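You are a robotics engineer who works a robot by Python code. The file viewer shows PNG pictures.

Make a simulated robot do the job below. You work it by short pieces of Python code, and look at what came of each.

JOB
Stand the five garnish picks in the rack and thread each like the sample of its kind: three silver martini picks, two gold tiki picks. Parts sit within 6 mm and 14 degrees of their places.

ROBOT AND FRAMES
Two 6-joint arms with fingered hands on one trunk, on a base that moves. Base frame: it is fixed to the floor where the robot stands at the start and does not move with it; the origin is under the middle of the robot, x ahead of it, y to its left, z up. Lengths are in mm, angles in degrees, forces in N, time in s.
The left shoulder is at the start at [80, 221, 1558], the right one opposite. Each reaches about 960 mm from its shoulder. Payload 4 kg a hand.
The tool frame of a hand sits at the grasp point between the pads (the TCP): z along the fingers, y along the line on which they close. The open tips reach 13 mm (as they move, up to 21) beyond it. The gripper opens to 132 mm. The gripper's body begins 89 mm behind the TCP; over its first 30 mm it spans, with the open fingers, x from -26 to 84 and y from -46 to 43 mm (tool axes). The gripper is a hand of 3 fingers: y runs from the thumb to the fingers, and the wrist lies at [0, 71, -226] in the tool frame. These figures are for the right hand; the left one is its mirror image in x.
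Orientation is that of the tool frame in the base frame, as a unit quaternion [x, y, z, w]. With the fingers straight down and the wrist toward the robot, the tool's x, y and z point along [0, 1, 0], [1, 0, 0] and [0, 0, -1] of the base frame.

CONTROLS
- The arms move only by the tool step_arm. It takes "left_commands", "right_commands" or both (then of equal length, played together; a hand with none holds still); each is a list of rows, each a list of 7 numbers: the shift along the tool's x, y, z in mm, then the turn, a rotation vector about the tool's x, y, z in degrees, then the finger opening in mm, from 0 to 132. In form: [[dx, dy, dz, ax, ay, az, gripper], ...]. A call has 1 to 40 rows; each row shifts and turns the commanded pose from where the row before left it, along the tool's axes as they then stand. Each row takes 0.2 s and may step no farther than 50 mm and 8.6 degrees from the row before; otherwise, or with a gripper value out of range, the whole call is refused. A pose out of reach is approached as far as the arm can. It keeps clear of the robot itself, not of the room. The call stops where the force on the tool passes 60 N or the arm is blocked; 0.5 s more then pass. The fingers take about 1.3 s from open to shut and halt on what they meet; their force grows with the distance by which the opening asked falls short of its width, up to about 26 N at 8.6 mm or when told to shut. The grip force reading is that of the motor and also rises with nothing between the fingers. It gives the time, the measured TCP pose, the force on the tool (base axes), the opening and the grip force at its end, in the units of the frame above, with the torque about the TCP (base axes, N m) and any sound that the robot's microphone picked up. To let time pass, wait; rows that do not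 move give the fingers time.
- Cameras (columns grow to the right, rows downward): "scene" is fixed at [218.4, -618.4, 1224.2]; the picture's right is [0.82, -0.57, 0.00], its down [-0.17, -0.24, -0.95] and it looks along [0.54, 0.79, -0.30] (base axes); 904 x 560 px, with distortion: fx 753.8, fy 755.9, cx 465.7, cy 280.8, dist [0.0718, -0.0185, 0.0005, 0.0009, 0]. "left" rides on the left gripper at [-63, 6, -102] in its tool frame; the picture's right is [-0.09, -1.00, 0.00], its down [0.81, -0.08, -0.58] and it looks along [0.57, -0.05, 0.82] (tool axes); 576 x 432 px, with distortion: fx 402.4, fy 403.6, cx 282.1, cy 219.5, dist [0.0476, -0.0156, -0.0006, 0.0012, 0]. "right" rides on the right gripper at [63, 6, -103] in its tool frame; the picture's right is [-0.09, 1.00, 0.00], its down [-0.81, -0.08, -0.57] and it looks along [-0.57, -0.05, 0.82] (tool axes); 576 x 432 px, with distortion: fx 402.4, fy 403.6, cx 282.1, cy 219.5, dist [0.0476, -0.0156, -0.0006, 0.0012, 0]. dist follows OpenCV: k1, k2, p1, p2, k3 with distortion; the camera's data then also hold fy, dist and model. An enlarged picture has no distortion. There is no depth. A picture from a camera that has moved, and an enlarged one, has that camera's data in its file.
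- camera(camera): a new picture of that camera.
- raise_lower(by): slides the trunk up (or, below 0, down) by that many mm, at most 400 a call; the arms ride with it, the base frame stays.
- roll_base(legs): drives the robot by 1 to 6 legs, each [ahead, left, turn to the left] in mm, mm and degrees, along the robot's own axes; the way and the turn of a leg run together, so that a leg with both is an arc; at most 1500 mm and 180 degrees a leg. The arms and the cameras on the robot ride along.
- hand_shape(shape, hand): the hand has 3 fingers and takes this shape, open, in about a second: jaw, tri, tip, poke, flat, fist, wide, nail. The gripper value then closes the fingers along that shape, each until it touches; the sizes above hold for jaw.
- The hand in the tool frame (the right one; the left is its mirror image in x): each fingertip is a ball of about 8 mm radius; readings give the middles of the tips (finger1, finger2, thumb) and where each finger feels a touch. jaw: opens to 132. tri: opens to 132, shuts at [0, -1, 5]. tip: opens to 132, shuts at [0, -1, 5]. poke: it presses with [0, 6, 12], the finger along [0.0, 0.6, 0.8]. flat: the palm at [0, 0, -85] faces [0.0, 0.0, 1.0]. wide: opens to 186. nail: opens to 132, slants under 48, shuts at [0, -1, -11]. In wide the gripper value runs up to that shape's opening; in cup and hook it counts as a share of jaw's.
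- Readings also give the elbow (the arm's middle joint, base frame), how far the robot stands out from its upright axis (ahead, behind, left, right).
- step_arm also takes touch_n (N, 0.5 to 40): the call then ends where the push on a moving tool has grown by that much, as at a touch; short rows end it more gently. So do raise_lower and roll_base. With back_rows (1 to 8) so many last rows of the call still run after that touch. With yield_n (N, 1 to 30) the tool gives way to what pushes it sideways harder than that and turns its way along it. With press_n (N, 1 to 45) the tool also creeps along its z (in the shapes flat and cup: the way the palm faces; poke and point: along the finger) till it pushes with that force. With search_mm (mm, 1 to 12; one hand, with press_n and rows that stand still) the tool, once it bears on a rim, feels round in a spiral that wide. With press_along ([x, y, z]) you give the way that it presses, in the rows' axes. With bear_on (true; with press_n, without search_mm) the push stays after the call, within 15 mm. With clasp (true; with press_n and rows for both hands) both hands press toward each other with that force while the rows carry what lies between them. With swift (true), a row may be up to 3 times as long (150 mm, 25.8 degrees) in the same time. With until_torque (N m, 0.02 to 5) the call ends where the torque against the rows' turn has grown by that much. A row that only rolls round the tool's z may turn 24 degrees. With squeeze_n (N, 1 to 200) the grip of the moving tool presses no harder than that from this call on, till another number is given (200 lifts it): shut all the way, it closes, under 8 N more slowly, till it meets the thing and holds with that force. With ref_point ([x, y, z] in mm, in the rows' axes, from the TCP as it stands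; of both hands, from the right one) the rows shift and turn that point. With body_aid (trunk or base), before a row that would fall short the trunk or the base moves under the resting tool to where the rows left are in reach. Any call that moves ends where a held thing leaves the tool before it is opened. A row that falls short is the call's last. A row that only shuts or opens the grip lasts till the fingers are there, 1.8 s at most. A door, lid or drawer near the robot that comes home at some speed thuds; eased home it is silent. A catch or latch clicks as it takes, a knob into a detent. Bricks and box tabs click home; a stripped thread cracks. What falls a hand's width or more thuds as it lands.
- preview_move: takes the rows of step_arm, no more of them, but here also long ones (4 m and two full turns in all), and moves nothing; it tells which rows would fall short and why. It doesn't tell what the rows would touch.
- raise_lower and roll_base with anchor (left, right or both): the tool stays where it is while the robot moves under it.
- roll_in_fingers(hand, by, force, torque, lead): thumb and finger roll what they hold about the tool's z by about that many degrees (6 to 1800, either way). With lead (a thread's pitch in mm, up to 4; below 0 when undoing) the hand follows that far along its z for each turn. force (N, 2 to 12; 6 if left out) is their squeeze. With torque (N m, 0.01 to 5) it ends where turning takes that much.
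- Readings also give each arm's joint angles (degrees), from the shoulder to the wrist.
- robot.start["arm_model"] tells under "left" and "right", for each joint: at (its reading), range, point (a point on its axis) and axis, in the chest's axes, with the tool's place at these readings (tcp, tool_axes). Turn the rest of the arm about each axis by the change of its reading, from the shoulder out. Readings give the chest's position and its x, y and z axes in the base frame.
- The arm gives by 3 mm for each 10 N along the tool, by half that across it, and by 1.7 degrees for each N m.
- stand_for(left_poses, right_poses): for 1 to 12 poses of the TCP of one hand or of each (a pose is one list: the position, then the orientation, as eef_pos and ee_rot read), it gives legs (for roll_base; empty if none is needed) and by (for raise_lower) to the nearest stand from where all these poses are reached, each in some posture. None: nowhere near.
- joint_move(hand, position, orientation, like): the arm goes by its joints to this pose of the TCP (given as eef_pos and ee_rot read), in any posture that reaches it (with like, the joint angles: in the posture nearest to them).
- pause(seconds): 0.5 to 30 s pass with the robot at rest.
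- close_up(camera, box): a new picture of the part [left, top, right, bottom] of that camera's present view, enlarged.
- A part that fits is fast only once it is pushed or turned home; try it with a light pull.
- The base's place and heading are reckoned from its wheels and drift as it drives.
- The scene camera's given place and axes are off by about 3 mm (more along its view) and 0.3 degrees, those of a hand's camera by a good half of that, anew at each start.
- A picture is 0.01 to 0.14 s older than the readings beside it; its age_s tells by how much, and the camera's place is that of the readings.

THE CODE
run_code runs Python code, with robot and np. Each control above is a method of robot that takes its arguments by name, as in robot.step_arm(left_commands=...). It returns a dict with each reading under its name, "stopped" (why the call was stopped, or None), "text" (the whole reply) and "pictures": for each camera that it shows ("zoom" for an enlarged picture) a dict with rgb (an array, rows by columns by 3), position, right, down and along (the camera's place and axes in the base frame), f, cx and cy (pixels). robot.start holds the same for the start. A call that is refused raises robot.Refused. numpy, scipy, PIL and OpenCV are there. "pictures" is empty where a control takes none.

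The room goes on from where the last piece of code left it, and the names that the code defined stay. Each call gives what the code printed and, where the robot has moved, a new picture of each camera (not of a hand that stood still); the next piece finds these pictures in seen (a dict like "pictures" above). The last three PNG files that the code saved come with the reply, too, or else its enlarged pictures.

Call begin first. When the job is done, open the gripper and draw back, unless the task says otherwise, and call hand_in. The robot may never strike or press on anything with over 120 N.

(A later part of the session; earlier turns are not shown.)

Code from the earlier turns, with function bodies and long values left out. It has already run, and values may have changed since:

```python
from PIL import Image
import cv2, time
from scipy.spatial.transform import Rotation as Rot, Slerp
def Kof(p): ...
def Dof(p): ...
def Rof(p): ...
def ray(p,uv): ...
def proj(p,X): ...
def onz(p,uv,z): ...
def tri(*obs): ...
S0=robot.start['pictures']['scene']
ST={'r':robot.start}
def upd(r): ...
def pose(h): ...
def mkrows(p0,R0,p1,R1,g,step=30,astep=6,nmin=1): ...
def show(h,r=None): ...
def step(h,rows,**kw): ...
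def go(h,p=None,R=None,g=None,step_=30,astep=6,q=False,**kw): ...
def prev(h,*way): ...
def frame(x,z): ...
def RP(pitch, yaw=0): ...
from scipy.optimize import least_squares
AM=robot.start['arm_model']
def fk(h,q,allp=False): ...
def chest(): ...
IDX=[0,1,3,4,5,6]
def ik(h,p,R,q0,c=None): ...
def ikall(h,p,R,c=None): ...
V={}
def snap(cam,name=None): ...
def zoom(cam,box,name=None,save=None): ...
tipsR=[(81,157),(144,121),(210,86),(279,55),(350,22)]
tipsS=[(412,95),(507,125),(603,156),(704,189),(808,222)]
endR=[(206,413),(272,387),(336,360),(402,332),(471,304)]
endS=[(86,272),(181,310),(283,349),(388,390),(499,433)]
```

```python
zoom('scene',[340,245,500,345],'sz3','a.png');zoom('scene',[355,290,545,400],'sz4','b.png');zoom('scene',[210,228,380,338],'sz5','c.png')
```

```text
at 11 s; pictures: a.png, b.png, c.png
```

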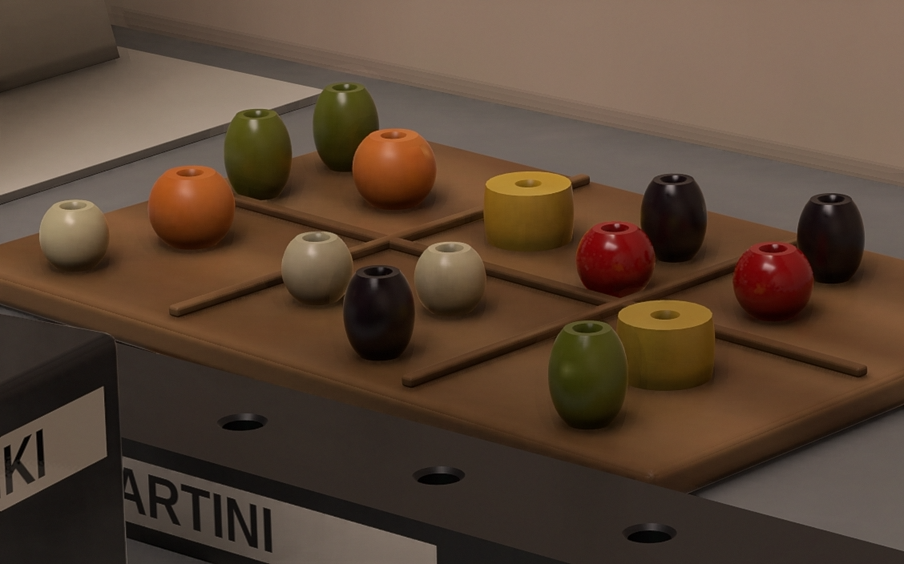

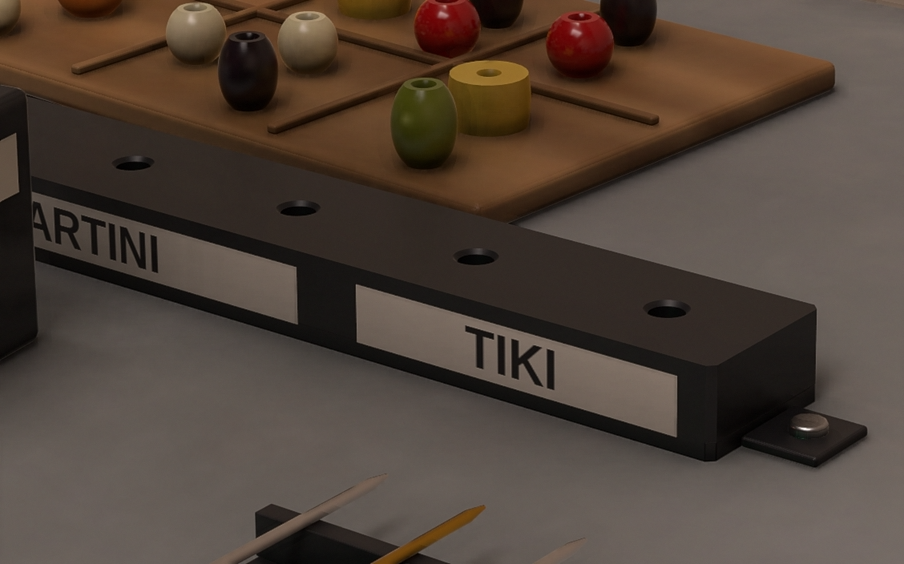

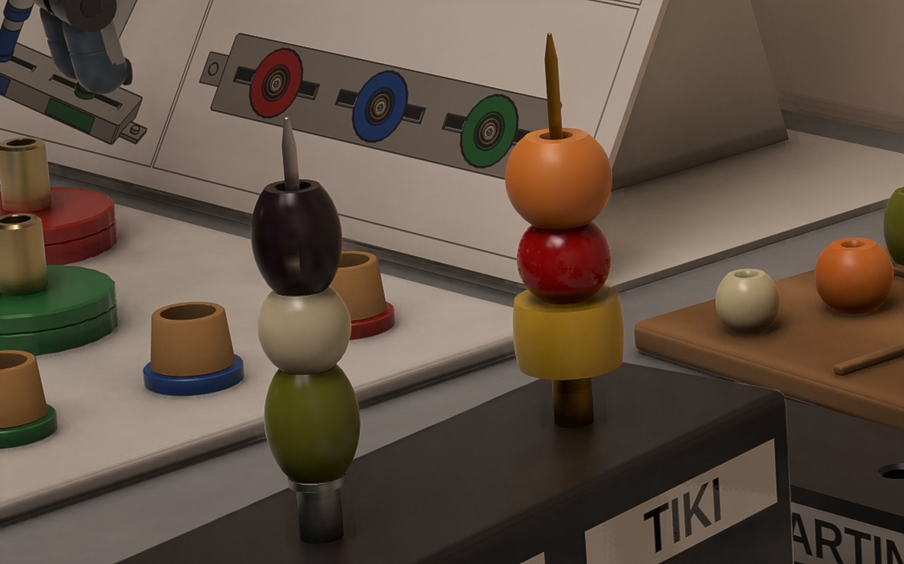

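```python
OBS={}  # point -> list of (view, uv)
def ob(view,**pts):
    for k,uv in pts.items(): OBS.setdefault(k,[]).append((view,uv))
for i in range(5):
    ob('rz1',**{f'e{i}':endR[i]});ob('sz1',**{f'e{i}':endS[i]})
for i in (1,4):
    ob('rz1',**{f't{i}':tipsR[i]});ob('sz1',**{f't{i}':tipsS[i]})
ob('rz3a',G1=(65,65),G2=(47.5,140),O1=(142.5,111),O2=(73,244),P1=(264.5,126),P2=(491.5,279.5),B1=(360,95),B2=(470,73),B3=(311,342),C1=(372,173.5),C2=(480.5,152),W1=(39,324),W2=(216,287),W3=(302.5,257),G3=(500,364.5))
ob('sz3',G1=(346,87),G2=(258,112.5),O1=(394,134),O2=(191,171),P1=(529,183),P2=(665,314),B1=(674,178),B2=(831,198),B3=(379,271),C1=(616,227),C2=(773,247.5),W1=(74,205),W2=(317,237),W3=(450,247),G3=(588,327),H2=(242,422),H3=(439,475.5),H4=(649,533))
ob('rz3b',H1=(67.5,222.5),H2=(285,231.5),H3=(509.5,241));ob('rz3c',H4=(283,251),H5=(524,262))
ob('sz4',H2=(133,162.5),H3=(297.5,208),H4=(475.5,257),H5=(667,308.5))
ob('rz2a',B1=(116,39),C1=(135.5,135.5),C2=(267.5,97),P1=(7,91),P2=(285,250),W3=(52,245),B3=(57,345),G3=(286,349))
ob('rz2b',H3=(154,241),H4=(296,232),H5=(440.5,223.5))
CAL={'s':np.zeros(6),'r':np.zeros(6),'l':np.zeros(6)}
def corr(p,d):
    R=Rof(p);q=dict(p);q['position']=np.array(p['position'])+R@d[:3]
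    R2=R@Rot.from_rotvec(d[3:],degrees=True).as_matrix();q['right'],q['down'],q['along']=R2.T;return q
def cv_(n): return corr(V[n],CAL[n[0]])
def BA(verbose=True):
    names=[k for k in OBS if len({tuple(np.round(V[v]['position'])) for v,_ in OBS[k]})>1]
    keys=sorted({tuple(np.round(V[v]['position'])) for k in names for v,_ in OBS[k] if v[0]!='s'})
    X0=np.array([tri(*[(cv_(v),uv) for v,uv in OBS[k]])[0] for k in names])
    N={(k,j):cv2.undistortPoints(np.array([[uv]],float),Kof(V[v]),Dof(V[v]))[0,0] for k in names for j,(v,uv) in enumerate(OBS[k])}
    views={v for k in names for v,_ in OBS[k]}
    nk=len(keys)
    def f(x,det=False):
        cal={'s':x[:6],'r':x[6:12],'l':x[12:18]};pv=x[18:18+6*nk].reshape(-1,6);X=x[18+6*nk:].reshape(-1,3)
        cams={}
        for v in views:
            d=cal[v[0]]+(pv[keys.index(tuple(np.round(V[v]['position'])))] if v[0]!='s' else 0)
            R=Rof(V[v]);cams[v]=(V[v]['position']+R@d[:3],R@Rot.from_rotvec(d[3:],degrees=True).as_matrix())
        res=[];lab=[]
        for i,k in enumerate(names):
            for j,(v,uv) in enumerate(OBS[k]):
                c=(X[i]-cams[v][0])@cams[v][1];res+=list((c[:2]/c[2]-N[k,j])*V[v]['f']/1.0);lab.append((k,v))
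        if det: return np.array(res).reshape(-1,2),lab
        return np.r_[res,x[:6]/[3,3,6,.3,.3,.3],x[6:12]/[1.7,1.7,3,.17,.17,.17],x[12:18]/[1.7,1.7,3,.17,.17,.17],(pv/[.3,.3,.3,.08,.08,.08]).ravel()]
    s=least_squares(f,np.r_[CAL['s'],CAL['r'],CAL['l'],np.zeros(6*nk),X0.ravel()],loss='soft_l1',f_scale=2)
    CAL['s'],CAL['r'],CAL['l']=s.x[:6],s.x[6:12],s.x[12:18]
    X=s.x[18+6*nk:].reshape(-1,3);res,lab=f(s.x,True)
    sd=np.sqrt(np.diag(np.linalg.inv(s.jac.T@s.jac)))
    if verbose:
        print('cal',CAL,'\nsd',sd[:18],'\nrms',res.std(),[(l,r) for l,r in zip(lab,res) if np.abs(r).max()>2.5]);print(s.x[18:18+6*nk].reshape(-1,6))
        for i,k in enumerate(names): print(k,X[i],sd[18+6*nk+3*i:][:3])
    return dict(zip(names,X))
PT=BA()
```

```text
cal {'s': array([ 0.62, -4.06,  3.78,  0.27, -0.2 ,  0.11]), 'r': array([ 0.19, -1.05,  0.84,  0.08,  0.19,  0.04]), 'l': array([ 0.,  0., -0.,  0., -0.,  0.])} 
sd [2.09 2.73 4.33 0.15 0.13 0.23 1.56 1.51 2.22 0.16 0.15 0.12 1.7  1.7  3.   0.17 0.17 0.17] 
rms 0.2844253561925344 []
[[ 0.06 -0.07  0.08  0.03  0.02 -0.01]
 [ 0.02 -0.21 -0.09  0.08  0.02  0.01]
 [-0.07  0.26  0.02 -0.09 -0.01  0.01]]
e0 [513.46 -13.08 878.38] [1.44 2.12 2.64]
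e1 [521.89 -40.32 878.72] [1.45 2.01 2.64]
e2 [531.13 -66.7  878.71] [1.46 1.92 2.64]
e3 [540.13 -93.06 878.66] [1.47 1.86 2.65]
e4 [ 548.96 -120.02  878.96] [1.5  1.81 2.65]
t1 [627.52  -5.71 879.15] [1.56 2.24 2.66]
t4 [654.87 -84.47 878.99] [1.68 1.94 2.71]
G1 [811.8  434.07 894.71] [2.47 3.32 2.89]
G2 [776.92 423.65 895.1 ] [2.32 3.19 2.84]
O1 [804.22 393.72 891.27] [2.38 3.01 2.82]
O2 [739.1  393.12 891.65] [2.15 2.93 2.77]
P1 [816.95 342.36 887.21] [2.33 2.69 2.76]
P2 [783.56 225.33 887.77] [2.11 2.15 2.62]
B1 [840.54 306.04 893.54] [2.38 2.53 2.73]
B2 [864.34 266.08 893.71] [2.44 2.39 2.73]
B3 [733.55 281.04 893.61] [2.   2.32 2.61]
C1 [810.25 288.64 889.52] [2.25 2.42 2.69]
C2 [833.75 249.66 889.68] [2.3  2.28 2.69]
W1 [703.28 392.7  888.27] [2.06 2.89 2.76]
W2 [742.94 329.77 888.3 ] [2.09 2.56 2.68]
W3 [766.71 301.37 888.62] [2.12 2.43 2.66]
G3 [749.4  207.9  895.85] [1.98 2.06 2.56]
H2 [660.57 219.01 886.67] [1.81 2.03 2.54]
H3 [679.8  162.27 886.74] [1.8  1.89 2.52]
H4 [698.95 105.55 886.81] [1.81 1.8  2.52]
H5 [717.98  48.69 887.06] [1.83 1.76 2.54]
at 11 s; pictures: none, as the robot has not moved
```

```python
Uv=np.array([np.cos(np.radians(18.7)),np.sin(np.radians(18.7)),0]);Vv=np.array([-Uv[1],Uv[0],0]);Zv=np.array([0,0,1.])
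def uv_(X): X=np.array(X);return np.array([X@Uv,X@Vv,X[2]])
def W(u,v,z): return u*Uv+v*Vv+z*Zv
PT['H1']=onz(cv_('rz3b'),(67.5,222.5),886.6)
for k in PT: print(k,uv_(PT[k]))
sc=corr(S0,CAL['s'])
print('corner',uv_(onz(sc,(430,543),860)),uv_(onz(sc,(0,340),860)),uv_(onz(sc,(712,321),860)))
print('leg foot',uv_(onz(sc,(198,537),0)))
z=zoom('scene',[0,330,460,560]);Image.fromarray(np.clip((z['rgb']/255.)**.55*255,0,255).astype('uint8')).save('a.png')
prev('right',([560,-50,1100],RP(30,19)),([380,-130,1080],RP(35,19)))
```

```text
e0 [ 482.16 -177.02  878.38]
e1 [ 481.41 -205.52  878.72]
e2 [ 481.7  -233.47  878.71]
e3 [ 481.78 -261.32  878.66]
e4 [ 481.5  -289.69  878.96]
t1 [ 592.56 -206.6   879.15]
t4 [ 593.22 -289.97  878.99]
G1 [908.11 150.89 894.71]
G2 [871.74 152.2  895.1 ]
O1 [888.   115.09 891.27]
O2 [826.12 135.4  891.65]
P1 [883.58  62.36 887.21]
P2 [814.44 -37.78 887.77]
B1 [894.29  20.4  893.54]
B2 [904.02 -25.08 893.71]
B3 [784.93  31.02 893.61]
C1 [860.02  13.63 889.52]
C2 [869.78 -30.83 889.68]
W1 [792.06 146.49 888.27]
W2 [809.45  74.16 888.3 ]
W3 [822.86  39.64 888.62]
G3 [776.49 -43.34 895.85]
H2 [695.91  -4.34 886.67]
H3 [695.94 -64.25 886.74]
H4 [ 695.89 -124.11  886.81]
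H5 [ 695.69 -184.07  887.06]
H1 [695.42  55.28 886.6 ]
corner [ 399.53 -327.71  860.  ] [399.92 398.01 860.  ] [1020.99 -328.11  860.  ]
leg foot [968.59 944.72   0.  ]
every row is in reach
right fingertips at the last pose, as now bent (base frame): [[416.0, -196.0, 1084.0], [397.0, -202.0, 1070.0], [357.0, -58.0, 1078.0]]
at 11 s; pictures: scene, a.png
```

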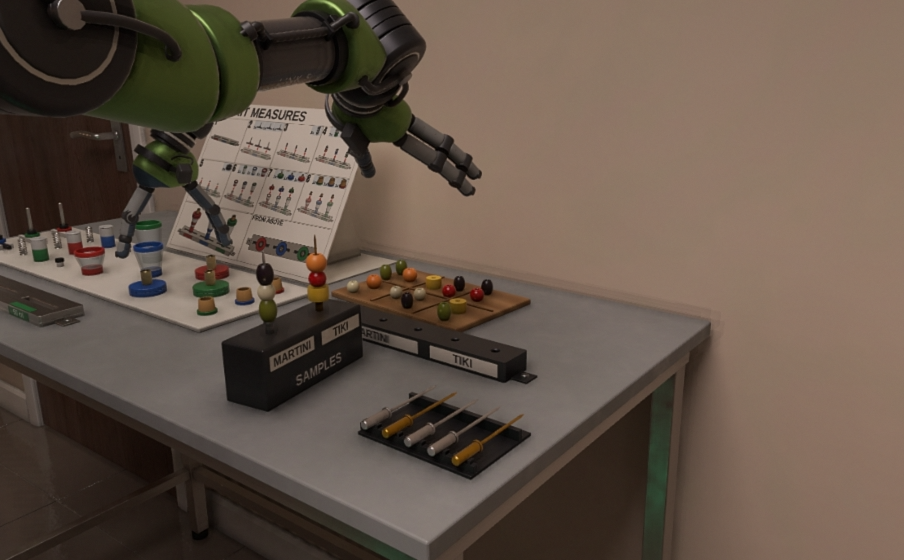

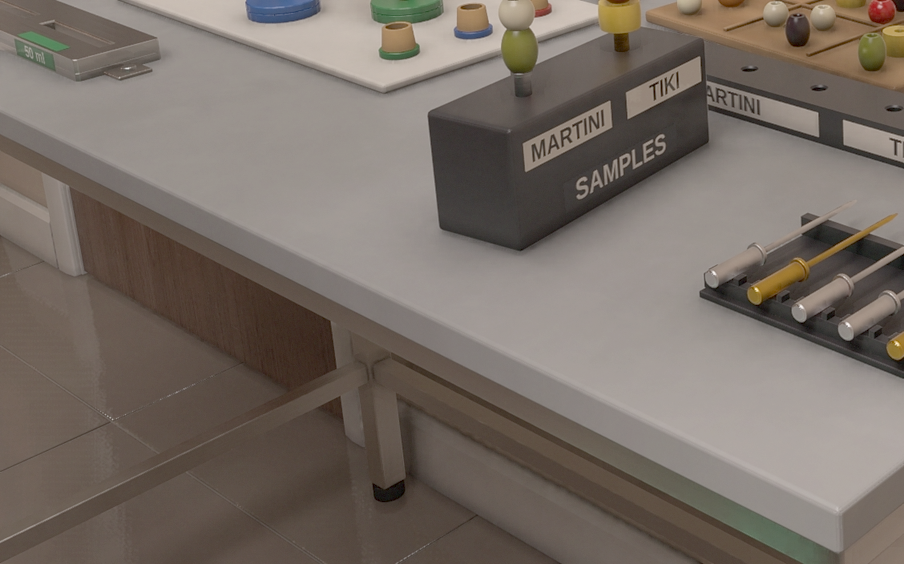

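```python
go('right',[560,-50,1100],RP(30,19));go('right',[380,-130,1080],RP(35,19));p=snap('right','r4');Image.fromarray(np.clip((p['rgb']/255.)**.55*255,0,255).astype('uint8')).resize((1152,864)).save('a.png');print(ST['r']['stands out'],p['position'])
```

```text
right t 13.0 pos [ 557.7  -51.2 1102. ] x [0.82 0.28 0.5 ] z [ 0.47  0.17 -0.87] F [-0.5, 0.1, 1.0] w 132.0 gf 0.0 J [-9.2, 5.0, 0.0, 110.0, 44.6, -91.9, 80.2]  
right t 15.0 pos [ 380.2 -128.9 1080.6] x [0.77 0.27 0.57] z [ 0.54  0.19 -0.82] F [0.3, -0.4, -0.3] w 132.0 gf 0.1 J [5.1, -27.5, 0.0, 133.4, 50.0, -92.3, 61.1]  
[633.0, 290.0, 634.0, 297.0] [ 373.9 -135.5 1200.9]
at 15 s; pictures: scene, right, a.png
```

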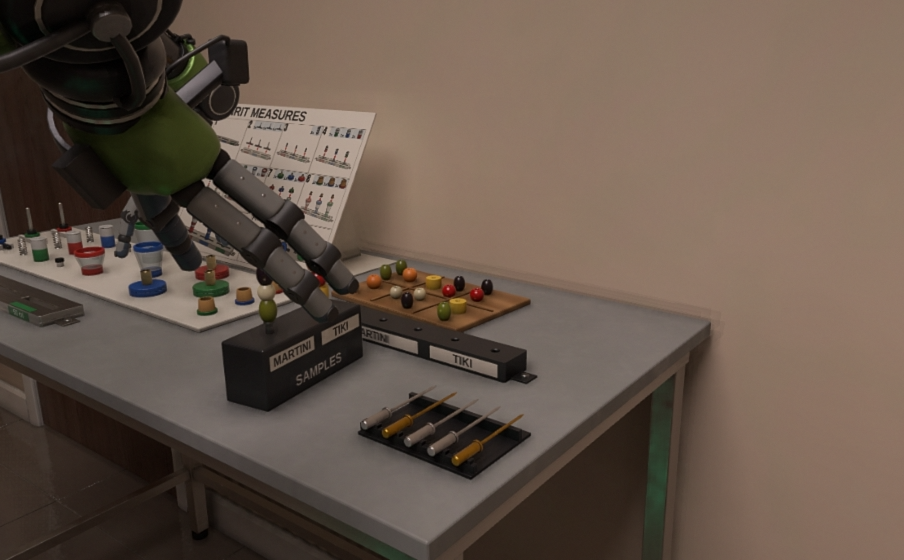

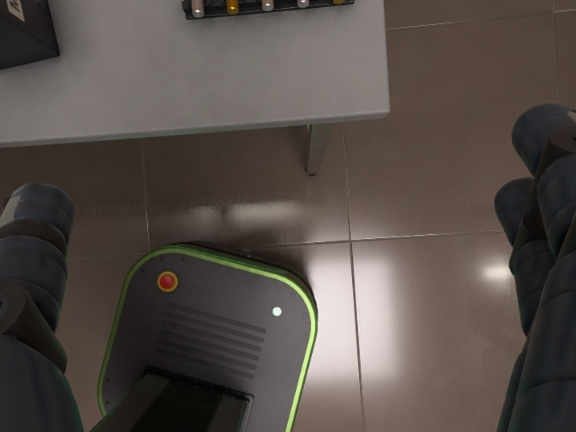

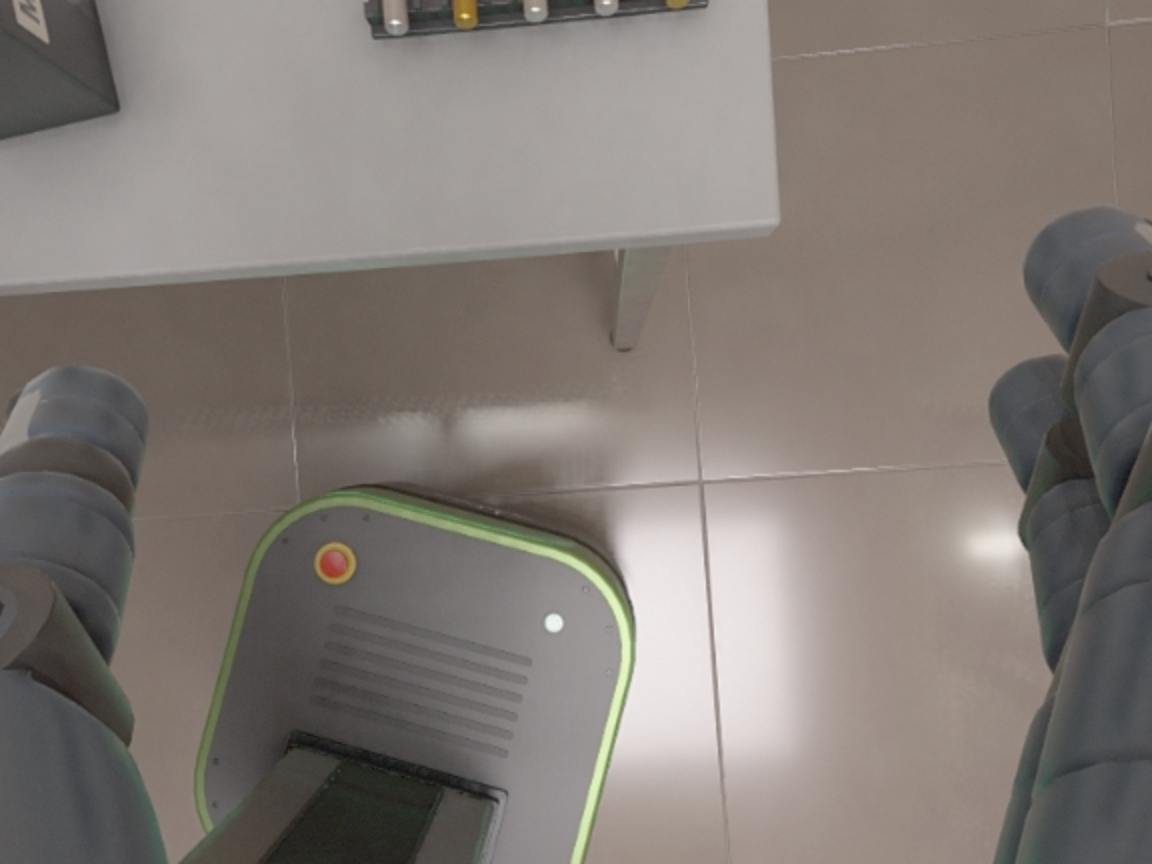

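```python
def aik(p,R,cpos,Cm):
    # right arm, wrist-down posture (q5<0) and flipped; returns list of q
    p=Cm.T@(np.array(p,float)-cpos);R=Cm.T@R
    m=AM['right'];P=np.array(m['point']);A=np.array(m['axis']);at=np.array(m['at']);T0=np.array(m['tool_axes']).T
    wt=T0.T@(P[5]-np.array(m['tcp']));w=p+R@wt;s=P[1];d=w-s
    q0=-np.degrees(np.arctan2(d[1],d[0]));r=np.hypot(d[0],d[1]);D=np.linalg.norm(d)
    e=P[3]-s;f=P[5]-P[3];l1=np.linalg.norm(e);l2=np.linalg.norm(f)
    if D>l1+l2: return []
    a1=np.arctan2(d[2],r)-np.arccos((l1*l1+D*D-l2*l2)/(2*l1*D));a2=np.pi-np.arccos((l1*l1+l2*l2-D*D)/(2*l1*l2))
    d1=a1-np.arctan2(e[2],e[0]);d3=a2-(np.arctan2(f[2],f[0])-np.arctan2(e[2],e[0]))
    Ra=Rot.from_euler('z',-q0,degrees=True).as_matrix()@Rot.from_rotvec(np.array([0,-1,0])*(d1+d3)).as_matrix()
    B=np.array([A[4],A[5],np.cross(A[4],A[5])]).T
    M=Ra.T@R@T0.T@Rot.from_rotvec(A[5]*np.radians(at[5])).as_matrix()
    a,b,c_=Rot.from_matrix(B.T@M@B).as_euler('XYX',degrees=True)
    wr=lambda x:(x+180)%360-180
    return [np.array([q0,at[1]+np.degrees(d1),0,at[3]+np.degrees(d3),wr(x),y,wr(z)]) for x,y,z in ((a+180,-b,c_+180),(a,b,c_))]
RG=np.array(AM['right']['range'])
def marg(q): return np.min(np.minimum(q-RG[:,0],RG[:,1]-q)[IDX])
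c,C=chest();print(aik(*pose('right'),c,C),ST['r']['right_joint angles'])
Y0=18.7
def stand(u,v,z,hd=Y0): return W(u,v,z),Rot.from_euler('z',hd,degrees=True).as_matrix()
def mg(p,R,st):
    s=aik(p,R,*st); return round(marg(s[0])) if s else -99
for st in [(150,150,1450),(220,150,1450),(220,220,1450),(220,220,1380),(220,220,1520),(220,100,1450)]:
    S=stand(*st);print(st)
    print(' pick',[(a,[mg(W(545,v,z),RP(a,Y0),S) for v in(-177,-290) for z in (880,930)]) for a in (0,-15,-25)])
    print(' ins',[(y,[mg(W(695,v,930),RP(72,Y0+y),S) for v in(55,-64,-184)]) for y in (-30,0,30,55,75)])
    for y in (-180,-150,-120,-90,-60,-30,0,30,60,90):
        print('  vert yaw',y,[mg(W(*q),RP(0,Y0+y),S) for q in [(908,151,880),(904,-25,880),(792,146,880),(776,-43,880),(776,-43,1020),(695,55,1020),(695,-184,1020),(695,55,910),(695,-184,910)]])
```

```text
[array([  4.46, -26.8 ,   0.  , 132.74,  49.86, -91.88,  61.61]), array([   4.46,  -26.8 ,    0.  ,  132.74, -130.14,   91.88, -118.39])] [5.1, -27.5, 0.0, 133.4, 50.0, -92.3, 61.1]
(150, 150, 1450)
 pick [(0, [-2, -8, -9, -15]), (-15, [-9, -16, -14, -21]), (-25, [-13, -19, -16, -23])]
 ins [(-30, [-4, 47, 47]), (0, [47, 47, 39]), (30, [37, 19, 5]), (55, [9, -4, -12]), (75, [-7, -15, -99])]
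  vert yaw -180 [-99, -99, -99, 18, 2, -10, 5, 3, 18]
  vert yaw -150 [-99, -99, 32, 34, 17, 6, 20, 19, 35]
  vert yaw -120 [-99, 28, 46, 34, 25, 21, 8, 36, 12]
  vert yaw -90 [-99, -1, 21, -4, -5, 7, 5, 11, 8]
  vert yaw -60 [-99, 32, 5, 27, 19, 6, 22, 10, 37]
  vert yaw -30 [-99, -99, 43, 38, 20, 21, 7, 36, 20]
  vert yaw 0 [-99, -99, 37, 21, 5, 7, -9, 20, 3]
  vert yaw 30 [-99, -99, 25, 8, -11, -10, -25, 3, -11]
  vert yaw 60 [-99, -99, -99, 0, -23, -25, -36, -11, -20]
  vert yaw 90 [-99, -99, -99, -2, -29, -36, -37, -19, -20]
(220, 150, 1450)
 pick [(0, [-6, -12, -14, -21]), (-15, [-13, -20, -19, -26]), (-25, [-17, -23, -22, -29])]
 ins [(-30, [-3, 8, 38]), (0, [39, 39, 31]), (30, [36, 13, -2]), (55, [6, -10, -19]), (75, [-11, -22, -25])]
  vert yaw -180 [-99, 27, 8, 12, -4, -15, 3, -3, 17]
  vert yaw -150 [-99, 40, 22, 30, 12, 2, 18, 15, 34]
  vert yaw -120 [38, 38, 39, 33, 24, 17, 6, 33, 10]
  vert yaw -90 [22, -2, 23, -3, -5, 9, 7, 14, 11]
  vert yaw -60 [7, 27, 0, 25, 17, 4, 18, 7, 34]
  vert yaw -30 [43, 44, 37, 34, 16, 19, 2, 35, 16]
  vert yaw 0 [16, 30, 32, 16, 0, 4, -14, 18, -2]
  vert yaw 30 [-99, -99, 16, 0, -16, -12, -30, 0, -17]
  vert yaw 60 [-99, -99, 3, -11, -30, -28, -42, -15, -26]
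  vert yaw 90 [-99, -99, -4, -16, -38, -41, -42, -25, -26]
(220, 220, 1450)
 pick [(0, [-12, -18, -15, -22]), (-15, [-17, -24, -19, -27]), (-25, [-21, -28, -21, -29])]
 ins [(-30, [-7, 37, 43]), (0, [38, 40, 22]), (30, [21, 3, -7]), (55, [-4, -16, -20]), (75, [-18, -25, -99])]
  vert yaw -180 [-99, 29, 8, 17, 1, -11, 9, 2, 23]
  vert yaw -150 [33, 43, 24, 35, 16, 6, 23, 20, 33]
  vert yaw -120 [50, 30, 41, 24, 16, 20, -3, 36, -1]
  vert yaw -90 [12, -5, 14, -2, -3, 0, 15, 2, 21]
  vert yaw -60 [15, 35, 10, 35, 25, 13, 15, 19, 29]
  vert yaw -30 [49, 41, 43, 29, 12, 14, -1, 30, 12]
  vert yaw 0 [32, 28, 26, 12, -4, -1, -18, 12, -5]
  vert yaw 30 [-99, -99, 10, -3, -20, -18, -33, -6, -19]
  vert yaw 60 [-99, -99, -3, -13, -33, -34, -42, -20, -25]
  vert yaw 90 [-99, -99, -10, -16, -38, -44, -37, -27, -22]
(220, 220, 1380)
 pick [(0, [-21, -27, -25, -31]), (-15, [-27, -33, -30, -36]), (-25, [-30, -36, -32, -39])]
 ins [(-30, [18, 26, 30]), (0, [27, 31, 19]), (30, [19, 0, -11]), (55, [-7, -21, -28]), (75, [-23, -33, -34])]
  vert yaw -180 [16, 18, -1, 9, -6, -17, 0, -6, 14]
  vert yaw -150 [28, 33, 16, 25, 8, -3, 12, 11, 28]
  vert yaw -120 [42, 25, 32, 20, 13, 9, -3, 27, -2]
  vert yaw -90 [9, -5, 11, -3, -4, -1, 12, 1, 17]
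  vert yaw -60 [12, 30, 7, 30, 15, 9, 5, 15, 20]
  vert yaw -30 [41, 31, 33, 20, 4, 4, -9, 20, 3]
  vert yaw 0 [27, 16, 18, 3, -11, -9, -24, 3, -14]
  vert yaw 30 [16, 6, 1, -12, -27, -25, -40, -14, -28]
  vert yaw 60 [-99, -99, -13, -24, -42, -41, -52, -29, -36]
  vert yaw 90 [-99, -99, -22, -27, -47, -54, -45, -38, -32]
(220, 220, 1520)
 pick [(0, [-2, -9, -5, -13]), (-15, [-7, -14, -8, -16]), (-25, [-10, -18, -9, -18])]
 ins [(-30, [28, 41, 47]), (0, [42, 42, 25]), (30, [24, 8, -1]), (55, [1, -8, -99]), (75, [-10, -99, -99])]
  vert yaw -180 [-99, -99, 19, 26, 9, -3, 18, 11, 32]
  vert yaw -150 [-99, 31, 34, 44, 25, 15, 30, 29, 39]
  vert yaw -120 [24, 37, 51, 29, 20, 31, -2, 42, 0]
  vert yaw -90 [18, -4, 17, -1, -3, 1, 19, 4, 26]
  vert yaw -60 [21, 43, 13, 41, 30, 17, 24, 23, 39]
  vert yaw -30 [22, 27, 51, 38, 20, 24, 7, 39, 20]
  vert yaw 0 [-99, -99, 36, 21, 3, 7, -10, 20, 4]
  vert yaw 30 [-99, -99, 21, 8, -12, -10, -24, 3, -8]
  vert yaw 60 [-99, -99, 11, 0, -24, -25, -31, -9, -13]
  vert yaw 90 [-99, -99, 10, -2, -27, -34, -28, -16, -11]
(220, 100, 1450)
 pick [(0, [0, -7, -11, -18]), (-15, [-9, -15, -17, -24]), (-25, [-13, -19, -20, -27])]
 ins [(-30, [-2, -7, 37]), (0, [42, 38, 40]), (30, [46, 22, 3]), (55, [14, -4, -16]), (75, [-5, -18, -25])]
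  vert yaw -180 [-99, 17, 9, 9, -7, -18, -1, -5, 12]
  vert yaw -150 [-99, 39, 22, 27, 10, -1, 15, 12, 30]
  vert yaw -120 [15, 43, 38, 40, 23, 15, 12, 30, 18]
  vert yaw -90 [29, 5, 29, 4, 1, 15, 1, 21, 3]
  vert yaw -60 [2, 21, -6, 18, 12, -2, 20, 0, 37]
  vert yaw -30 [34, 47, 33, 37, 19, 22, 6, 34, 20]
  vert yaw 0 [-99, 33, 36, 20, 4, 9, -11, 22, 2]
  vert yaw 30 [-99, -99, 21, 4, -13, -8, -27, 5, -14]
  vert yaw 60 [-99, -99, 8, -9, -28, -24, -41, -11, -25]
  vert yaw 90 [-99, -99, 4, -15, -37, -38, -44, -22, -27]
at 15 s; pictures: none, as the robot has not moved
```

```python
go('right',[480,-170,1030],RP(30,19))
def grip(h,g,n=1,**kw):
    r=step(h,[[0,0,0,0,0,0,float(g)]]*n,**kw);print('w',r[h+'_gripper_width'],'gf',r[h+'_grasp_force'],'tips',r[h+'_fingertips'],{k:v for k,v in r.items() if 'touch' in k},r['stopped']);return r
def zat(cam,X,half,name=None,save=None):
    p=snap(cam);p=corr(p,CAL[cam[0]]);X=np.array(X,float);c=proj(p,X);d=(X-p['position'])@p['along'];hh=half*p['f']/d;H,Wd=p['rgb'].shape[:2];hw=hh*Wd/H
    x0=np.clip(c[0]-hw,0,max(0,Wd-2*hw));y0=np.clip(c[1]-hh,0,max(0,H-2*hh))
    return zoom(cam,[x0,y0,min(Wd,x0+2*hw),min(H,y0+2*hh)],name,save)
r=grip('right',12);print(r['text'])
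zat('scene',pose('right')[0]+[0,0,30],70,save='a.png')
```

```text
right t 16.3 pos [ 482.9 -169.3 1026.7] x [0.82 0.28 0.5 ] z [ 0.47  0.17 -0.86] F [0.1, -1.5, 0.5] w 132.0 gf 0.1 J [9.8, -9.1, 0.0, 112.3, 49.2, -97.2, 59.2]  
w 12.1 gf 0.3 tips [[11.9, 12.6, 4.4], [-11.5, 12.8, 5.5], [0.1, -12.7, 3.6]] {} None
clock: 18.9
left_eef_pos: [495.2, 579.9, 939.0]
left_ee_rot: [0.707, 0.707, -0.003, 0.0]
left_wrist_force: [0.4, 0.6, 0.3]
left_mean force: [-0.16, -0.07, 0.18]
left_torque: [0.0, 0.0, 0.01]
left_gripper_width: 132.0
left_grasp_force: 0.0
left_shape: jaw
left_fingertips: [[-11.8, 74.0, 4.4], [12.2, 73.8, 5.2], [0.2, -75.1, 4.0]]
left_joint angles: [36.5, 55.8, 0.0, 2.6, -22.5, -92.2, -30.5]
left_elbow: [347.9, 420.9, 1380.4]
right_eef_pos: [482.9, -169.1, 1026.6]
right_ee_rot: [0.952, 0.159, 0.256, -0.044]
right_wrist_force: [0.6, 0.9, -0.5]
right_mean force: [0.0, 0.06, -0.08]
right_torque: [0.0, 0.0, 0.04]
right_gripper_width: 12.1
right_grasp_force: 0.3
right_shape: jaw
right_fingertips: [[11.9, 12.6, 4.4], [-11.5, 12.8, 5.5], [0.1, -12.7, 3.6]]
right_joint angles: [9.7, -9.1, 0.0, 112.3, 49.1, -97.0, 59.2]
right_elbow: [56.8, -219.8, 1183.6]
right joints allow a turn about the tool's z of: [100.0, -40.0]
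trunk travel left (down, up): [-811.0, 29.0]
robot x, y, heading: [-0.3, 1.7, -0.2]
stands out: [633.0, 290.0, 634.0, 331.0]
chest position: [3.5, 2.9, 1557.9]
chest axes: [[1.0, 0.0, -0.0023], [0.0, 1.0, -0.0011], [0.0023, 0.0011, 1.0]]
at 19 s; pictures: scene, right, a.png
```

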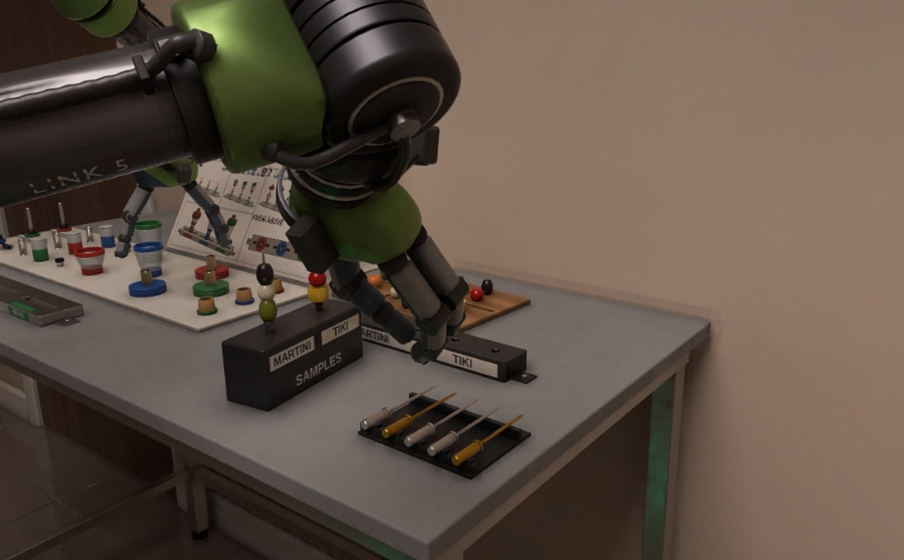

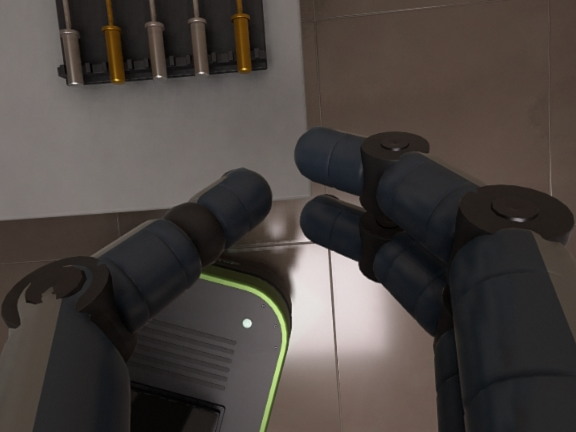

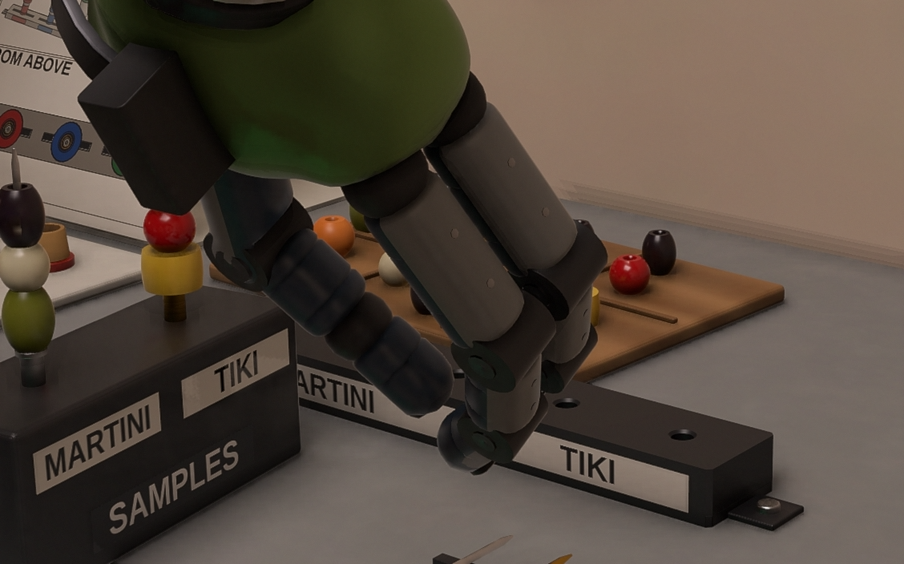

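```python
def tool_of(X,h='right'):
    p,R=pose(h);return R.T@(np.array(X)-p)
def on_tool_plane(pic,uv,axis,val,h='right'):
    p,R=pose(h);o,d=ray(pic,uv);o=R.T@(o-p);d=R.T@d;return o+d*(val-o[axis])/d[axis]
pj=snap('right','r5');pc=cv_('r5')
for uv,x in [((320,153),12),((395,145),20),((514,204),21),((247,193),0),((193,232),0),((68,281),9),((322,218),-12)]: print(uv,on_tool_plane(pc,uv,0,x))
ims=[pj['rgb']]
for sh in ('tri','tip','nail'):
    upd(robot.hand_shape(shape=sh,hand='right'));grip('right',20);ims.append(snap('right')['rgb'])
Image.fromarray(np.clip((np.vstack([np.hstack(ims[:2]),np.hstack(ims[2:])])/255.)**.7*255,0,255).astype('uint8')).save('a.png')
```

```text
(320, 153) [12.   12.71  2.66]
(395, 145) [ 20.    29.65 -12.91]
(514, 204) [ 21.    43.24 -42.44]
(247, 193) [  0.   -10.09   3.93]
(193, 232) [ -0.   -23.7  -14.38]
(68, 281) [  9.   -43.05 -40.74]
(322, 218) [-12.    12.69   4.6 ]
w 21.6 gf 0.0 tips [[12.5, 17.8, 4.9], [-12.4, 17.6, 4.9], [0.5, -18.8, 3.3]] {} None
w 20.0 gf 0.1 tips [[12.0, 18.1, 5.1], [-11.9, 17.1, 5.4], [0.3, -18.7, 3.7]] {} None
w 19.3 gf 0.0 tips [[11.7, 16.6, -10.6], [-11.8, 17.0, -11.4], [-0.5, -16.7, -13.1]] {} None
at 30 s; pictures: scene, right, a.png
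```

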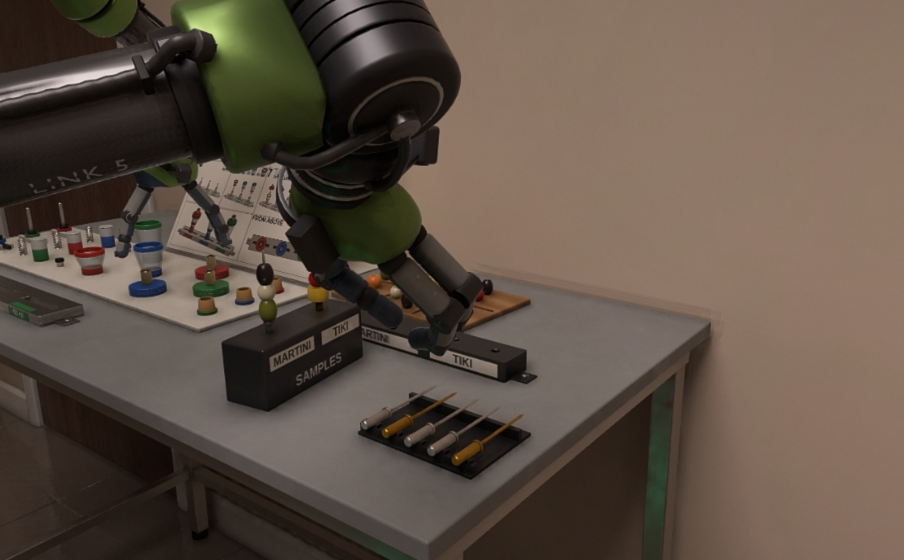

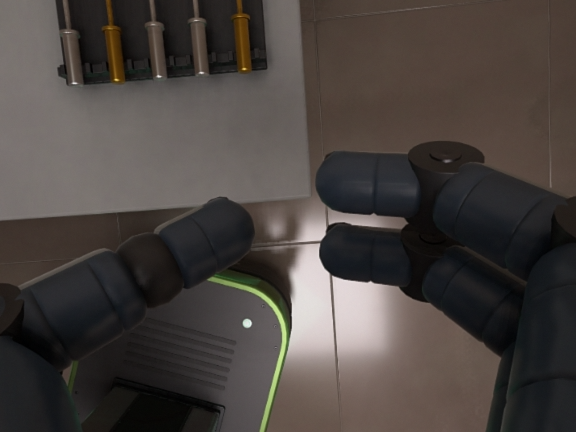

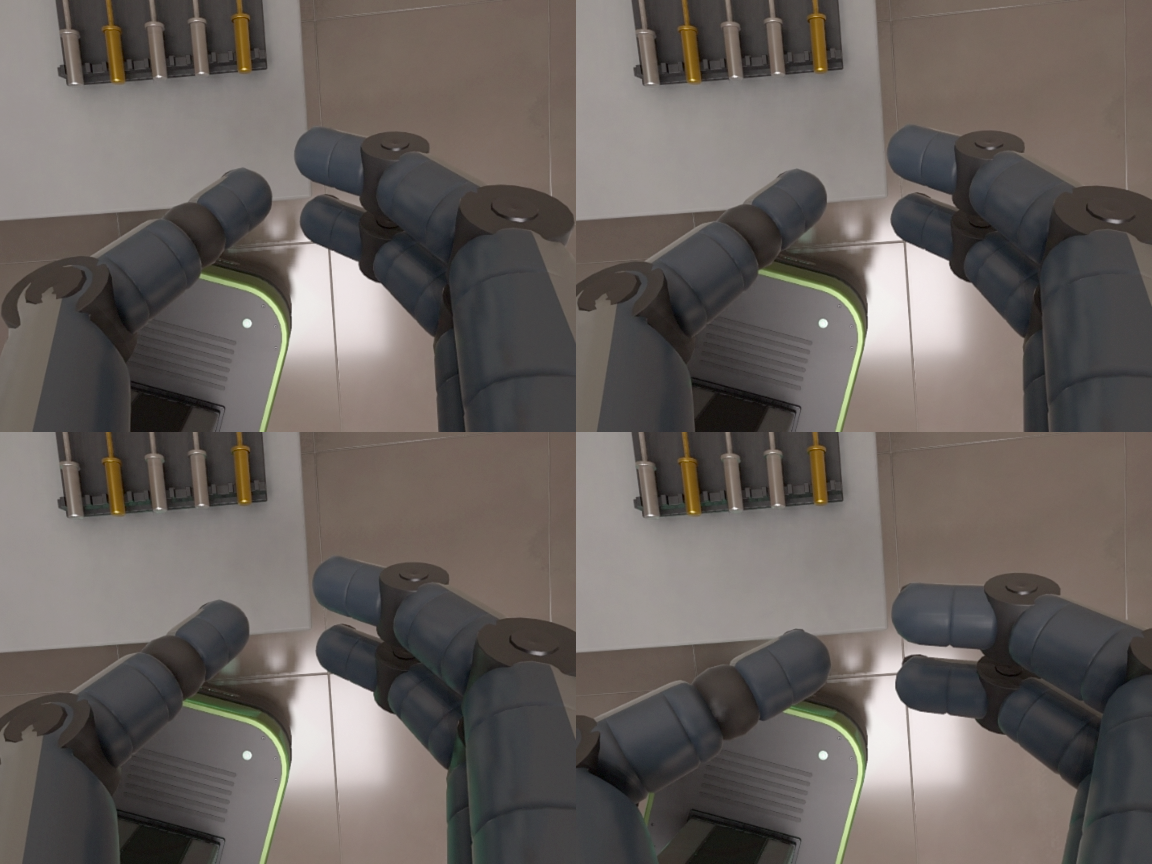

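```python
upd(robot.hand_shape(shape='jaw',hand='right'));grip('right',12)
sc=cv_('s1')
for uv in [(228,399),(268,411),(362,358)]: print('block bottom',uv_(onz(sc,uv,860)))
def onv(p,uv,v):
    o,d=ray(p,uv);return o+d*(v-o@Vv)/(d@Vv)
print('top', uv_(onv(sc,(263,350),-58)))
for uv in [(287,118),(321,535),(549,33),(574,420),(317,483)]: print('sample',uv_(onv(cv_('sz5'),uv,-33)))
r3=cv_('r3')
for uv in [(157,390),(250,381)]: print(uv_(onz(r3,uv,918)))
# pick details
for uv in [(222,316),(241,311),(272,387),(144,121)]: print(uv_(onz(cv_('rz1'),uv,879)))
for uv in [(80,224),(83,237),(415,75),(419,88)]: print('rail',uv_(onz(cv_('rz1'),uv,877)))
for uv in [(568,515),(840,320)]: print('tray',uv_(onz(cv_('sz1'),uv,860)))
for uv in [(323,281),(375,262)]: print('poster',uv_(onz(sc,uv,863)))
print(uv_(onv(sc,(375,117),235)))
```

```text
w 11.5 gf 0.1 tips [[12.4, 11.4, 4.2], [-12.4, 11.4, 4.0], [0.2, -10.4, 1.6]] {} None
block bottom [463.04  10.85 860.  ]
block bottom [469.93 -47.59 860.  ]
block bottom [631.87 -27.03 860.  ]
top [462.16 -58.   934.4 ]
sample [ 491.64  -33.   1028.11]
sample [491.37 -33.   938.61]
sample [ 561.98  -33.   1031.98]
sample [562.13 -33.   944.  ]
sample [491.47 -33.   950.08]
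[620.37  31.57 918.  ]
[628.96 -29.33 918.  ]
[ 514.87 -200.08  879.  ]
[ 513.73 -207.7   879.  ]
[ 481.45 -205.48  879.  ]
[ 592.52 -206.29  879.  ]
rail [ 568.63 -165.31  877.  ]
rail [ 563.75 -164.    877.  ]
rail [ 567.25 -303.77  877.  ]
rail [ 562.46 -303.27  877.  ]
tray [ 490.44 -299.88  860.  ]
tray [ 589.56 -300.98  860.  ]
poster [822.33 247.62 863.  ]
poster [957.66 258.85 863.  ]
[ 947.12  235.   1118.4 ]
at 33 s; pictures: scene, right
```

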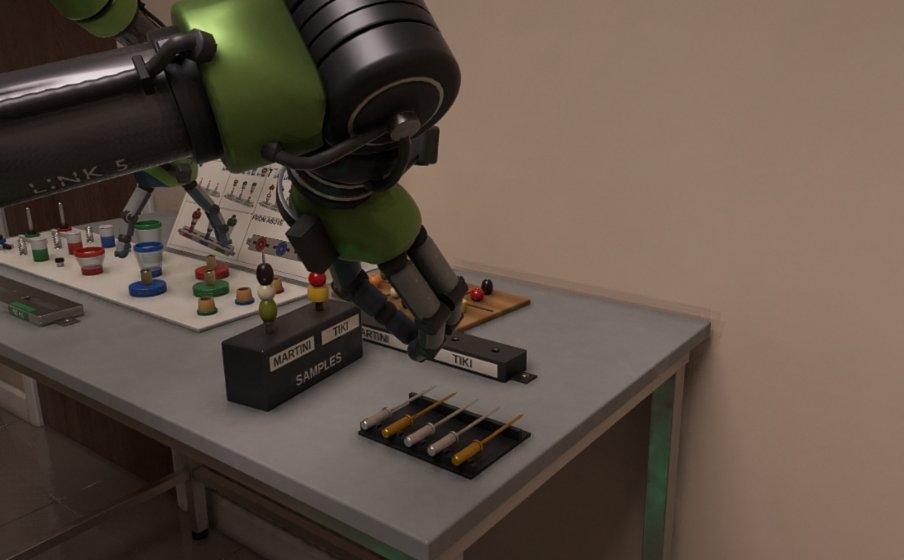

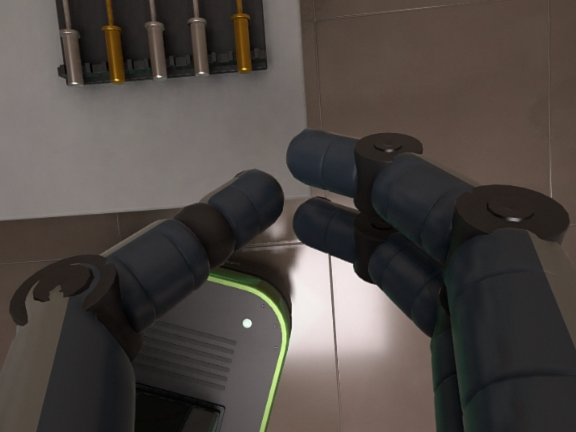

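```python
SPH=np.array([[12,30,-13,11],[-12,30,-13,11],[12,43,-42,13],[-12,43,-42,13],[12,38,-70,13],[-12,38,-70,13],[0,-24,-14,10],[0,-43,-41,13],[0,-38,-70,13],[0,18,-110,34],[0,-18,-110,34],[0,10,-140,42],[-40,10,-130,25],[66,6,-108,26],[0,45,-195,50],[0,71,-226,70]],float)
BOX={'table':[400,1021,-328,1000,820,860],'block':[462,634,-48,34,860,932],'sampM':[490,530,-35,5,930,1030],'sampT':[565,610,-25,20,930,1030],'rack':[671,720,-213,85,860,887],'board':[755,925,-90,175,860,896],'tray':[480,595,-303,-163,860,886],'poster':[822,960,238,600,860,1125],'mat':[520,1000,215,900,860,935]}
TU=np.array([Uv,Vv,Zv])
def clear(p,R,st=None,q=None,extra={},skip=()):
    P=SPH[:,:3]@R.T+p;rad=SPH[:,3]
    if q is not None:
        _,_,pts=fk('right',q,True);pts=pts@st[1].T+st[0]
        fa=np.array([pts[5]+(pts[3]-pts[5])*t for t in np.linspace(.2,1,5)]);P=np.vstack([P,fa]);rad=np.r_[rad,55,55,60,70,80]
    P=P@TU.T;best=(1e9,None)
    for k,b in {**BOX,**extra}.items():
        if k in skip: continue
        b=np.array(b,float).reshape(3,2);d=np.linalg.norm(np.maximum(0,np.maximum(b[:,0]-P,P-b[:,1])),axis=1)-rad
        if d.min()<best[0]: best=(round(d.min()),k,int(d.argmin()))
    return best
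HV=[55.4,-4.3,-64.2,-124.1,-184.0]
for pit in (80,72):
  for i,v in enumerate(HV):
    print(pit,i+1,[(y,clear(W(695.7,v,924),RP(pit,Y0+y),skip=('rack',))[:2]) for y in (-60,-45,-30,0,30,45,60,75,90)])
for st in [(0,0,1400,0),(0,0,1350,0),(0,0,1450,Y0),(0,100,1420,Y0),(0,100,1420,0),(-50,50,1380,Y0),(50,50,1480,Y0),(0,-50,1380,Y0)]:
    S=stand(*st);print(st)
    print(' pick',[(a,[mg(W(539,v,z),RP(a,Y0),S) for v in(-177,-290) for z in (880,930)]) for a in (0,-10,-18)])
    print(' ins',[(y,[mg(W(695,v,930),RP(80,Y0+y),S) for v in HV]) for y in (-45,-30,0,30,60,75)])
```

```text
80 1 [(-60, (-42, 'mat')), (-45, (-2, 'mat')), (-30, (-7, 'block')), (0, (-53, 'sampM')), (30, (-42, 'sampT')), (45, (-34, 'sampT')), (60, (-23, 'block')), (75, (-14, 'block')), (90, (6, 'block'))]
80 2 [(-60, (-10, 'block')), (-45, (-13, 'block')), (-30, (-37, 'block')), (0, (-36, 'sampM')), (30, (-23, 'block')), (45, (-11, 'block')), (60, (-9, 'block')), (75, (-3, 'block')), (90, (6, 'block'))]
80 3 [(-60, (-23, 'block')), (-45, (-37, 'block')), (-30, (-50, 'sampM')), (0, (-23, 'block')), (30, (-8, 'block')), (45, (0, 'tray')), (60, (17, 'block')), (75, (22, 'table')), (90, (21, 'board'))]
80 4 [(-60, (-46, 'sampT')), (-45, (-68, 'sampM')), (-30, (-29, 'block')), (0, (8, 'tray')), (30, (-4, 'tray')), (45, (0, 'tray')), (60, (22, 'tray')), (75, (22, 'table')), (90, (22, 'table'))]
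80 5 [(-60, (-70, 'sampM')), (-45, (-28, 'sampM')), (-30, (13, 'tray')), (0, (-4, 'tray')), (30, (-4, 'tray')), (45, (0, 'tray')), (60, (22, 'table')), (75, (22, 'table')), (90, (22, 'table'))]
72 1 [(-60, (-10, 'mat')), (-45, (9, 'block')), (-30, (-7, 'block')), (0, (-61, 'sampM')), (30, (-42, 'sampT')), (45, (-34, 'sampT')), (60, (-16, 'sampT')), (75, (-3, 'block')), (90, (6, 'block'))]
72 2 [(-60, (-10, 'block')), (-45, (-13, 'block')), (-30, (-30, 'sampM')), (0, (-40, 'sampT')), (30, (-18, 'sampT')), (45, (-7, 'block')), (60, (-6, 'block')), (75, (-2, 'block')), (90, (6, 'block'))]
72 3 [(-60, (-16, 'sampT')), (-45, (-39, 'sampT')), (-30, (-54, 'sampM')), (0, (-13, 'sampT')), (30, (-5, 'block')), (45, (2, 'block')), (60, (16, 'block')), (75, (29, 'board')), (90, (25, 'board'))]
72 4 [(-60, (-49, 'sampT')), (-45, (-70, 'sampM')), (-30, (-24, 'sampM')), (0, (24, 'tray')), (30, (15, 'tray')), (45, (17, 'tray')), (60, (33, 'tray')), (75, (41, 'table')), (90, (41, 'table'))]
72 5 [(-60, (-70, 'sampM')), (-45, (-23, 'sampM')), (-30, (31, 'tray')), (0, (15, 'tray')), (30, (15, 'tray')), (45, (17, 'tray')), (60, (33, 'tray')), (75, (41, 'table')), (90, (41, 'table'))]
(0, 0, 1400, 0)
 pick [(0, [16, 10, 9, 4]), (-10, [12, 6, 7, 0]), (-18, [11, 4, 6, -1])]
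 ins [(-45, [-99, -99, 22, 14, 9]), (-30, [-99, 23, 14, 8, -3]), (0, [51, 58, 62, 65, 65]), (30, [38, 43, 44, 40, 34]), (60, [-99, -99, -99, -99, -99]), (75, [-99, -99, -99, -99, -99])]
(0, 0, 1350, 0)
 pick [(0, [10, 5, 4, -2]), (-10, [6, 1, 0, -5]), (-18, [4, -1, -1, -7])]
 ins [(-45, [-99, 11, 0, -8, 0]), (-30, [6, -8, 7, 28, 65]), (0, [63, 69, 72, 70, 70]), (30, [53, 51, 45, 38, 33]), (60, [-99, -99, -99, -99, -99]), (75, [-99, -99, -99, -99, -99])]
(0, 0, 1450, 18.7)
 pick [(0, [17, 10, 9, 3]), (-10, [12, 5, 5, -2]), (-18, [9, 2, 3, -4])]
 ins [(-45, [-99, 28, 21, 17, 17]), (-30, [30, 24, 23, 29, 8]), (0, [44, 59, 66, 70, 70]), (30, [51, 51, 44, 37, 31]), (60, [-99, -99, -99, -99, -99]), (75, [-99, -99, -99, -99, -99])]
(0, 100, 1420, 18.7)
 pick [(0, [6, 0, 1, -5]), (-10, [2, -4, -2, -9]), (-18, [-1, -7, -4, -11])]
 ins [(-45, [11, 7, 4, 1, -1]), (-30, [6, 2, -5, 67, 67]), (0, [71, 68, 68, 65, 57]), (30, [46, 39, 32, 26, 20]), (60, [-99, -99, -99, -99, -99]), (75, [-99, -99, -99, -99, -99])]
(0, 100, 1420, 0)
 pick [(0, [13, 6, 9, 3]), (-10, [10, 3, 9, 1]), (-18, [10, 2, -99, 2])]
 ins [(-45, [-99, 26, 21, 20, 24]), (-30, [31, 30, 27, 27, 59]), (0, [56, 59, 60, 59, 56]), (30, [36, 35, 30, 13, -99]), (60, [-99, -99, -99, -99, -99]), (75, [-99, -99, -99, -99, -99])]
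(-50, 50, 1380, 18.7)
 pick [(0, [8, 2, 2, -4]), (-10, [4, -2, -1, -7]), (-18, [2, -4, -2, -8])]
 ins [(-45, [15, 5, -1, -8, -1]), (-30, [1, -6, 10, 54, 69]), (0, [69, 72, 70, 70, 64]), (30, [51, 45, 38, 32, 26]), (60, [-99, -99, -99, -99, -99]), (75, [-99, -99, -99, -99, -99])]
(50, 50, 1480, 18.7)
 pick [(0, [14, 8, 6, 0]), (-10, [9, 3, 2, -4]), (-18, [6, -1, 0, -7])]
 ins [(-45, [29, 24, 22, 23, 28]), (-30, [28, 28, 35, 15, 8]), (0, [43, 56, 63, 65, 62]), (30, [53, 45, 38, 30, 24]), (60, [-99, -99, -99, -99, -99]), (75, [-99, -99, -99, -99, -99])]
(0, -50, 1380, 18.7)
 pick [(0, [12, 6, 4, -2]), (-10, [7, 1, -1, -7]), (-18, [4, -2, -4, -9])]
 ins [(-45, [-99, 10, 1, -4, -6]), (-30, [7, -3, -5, 5, 23]), (0, [69, 69, 64, 61, 60]), (30, [63, 56, 49, 42, 35]), (60, [27, 21, 15, 10, 6]), (75, [-99, -99, -99, -99, -99])]
at 33 s; pictures: none, as the robot has not moved
```

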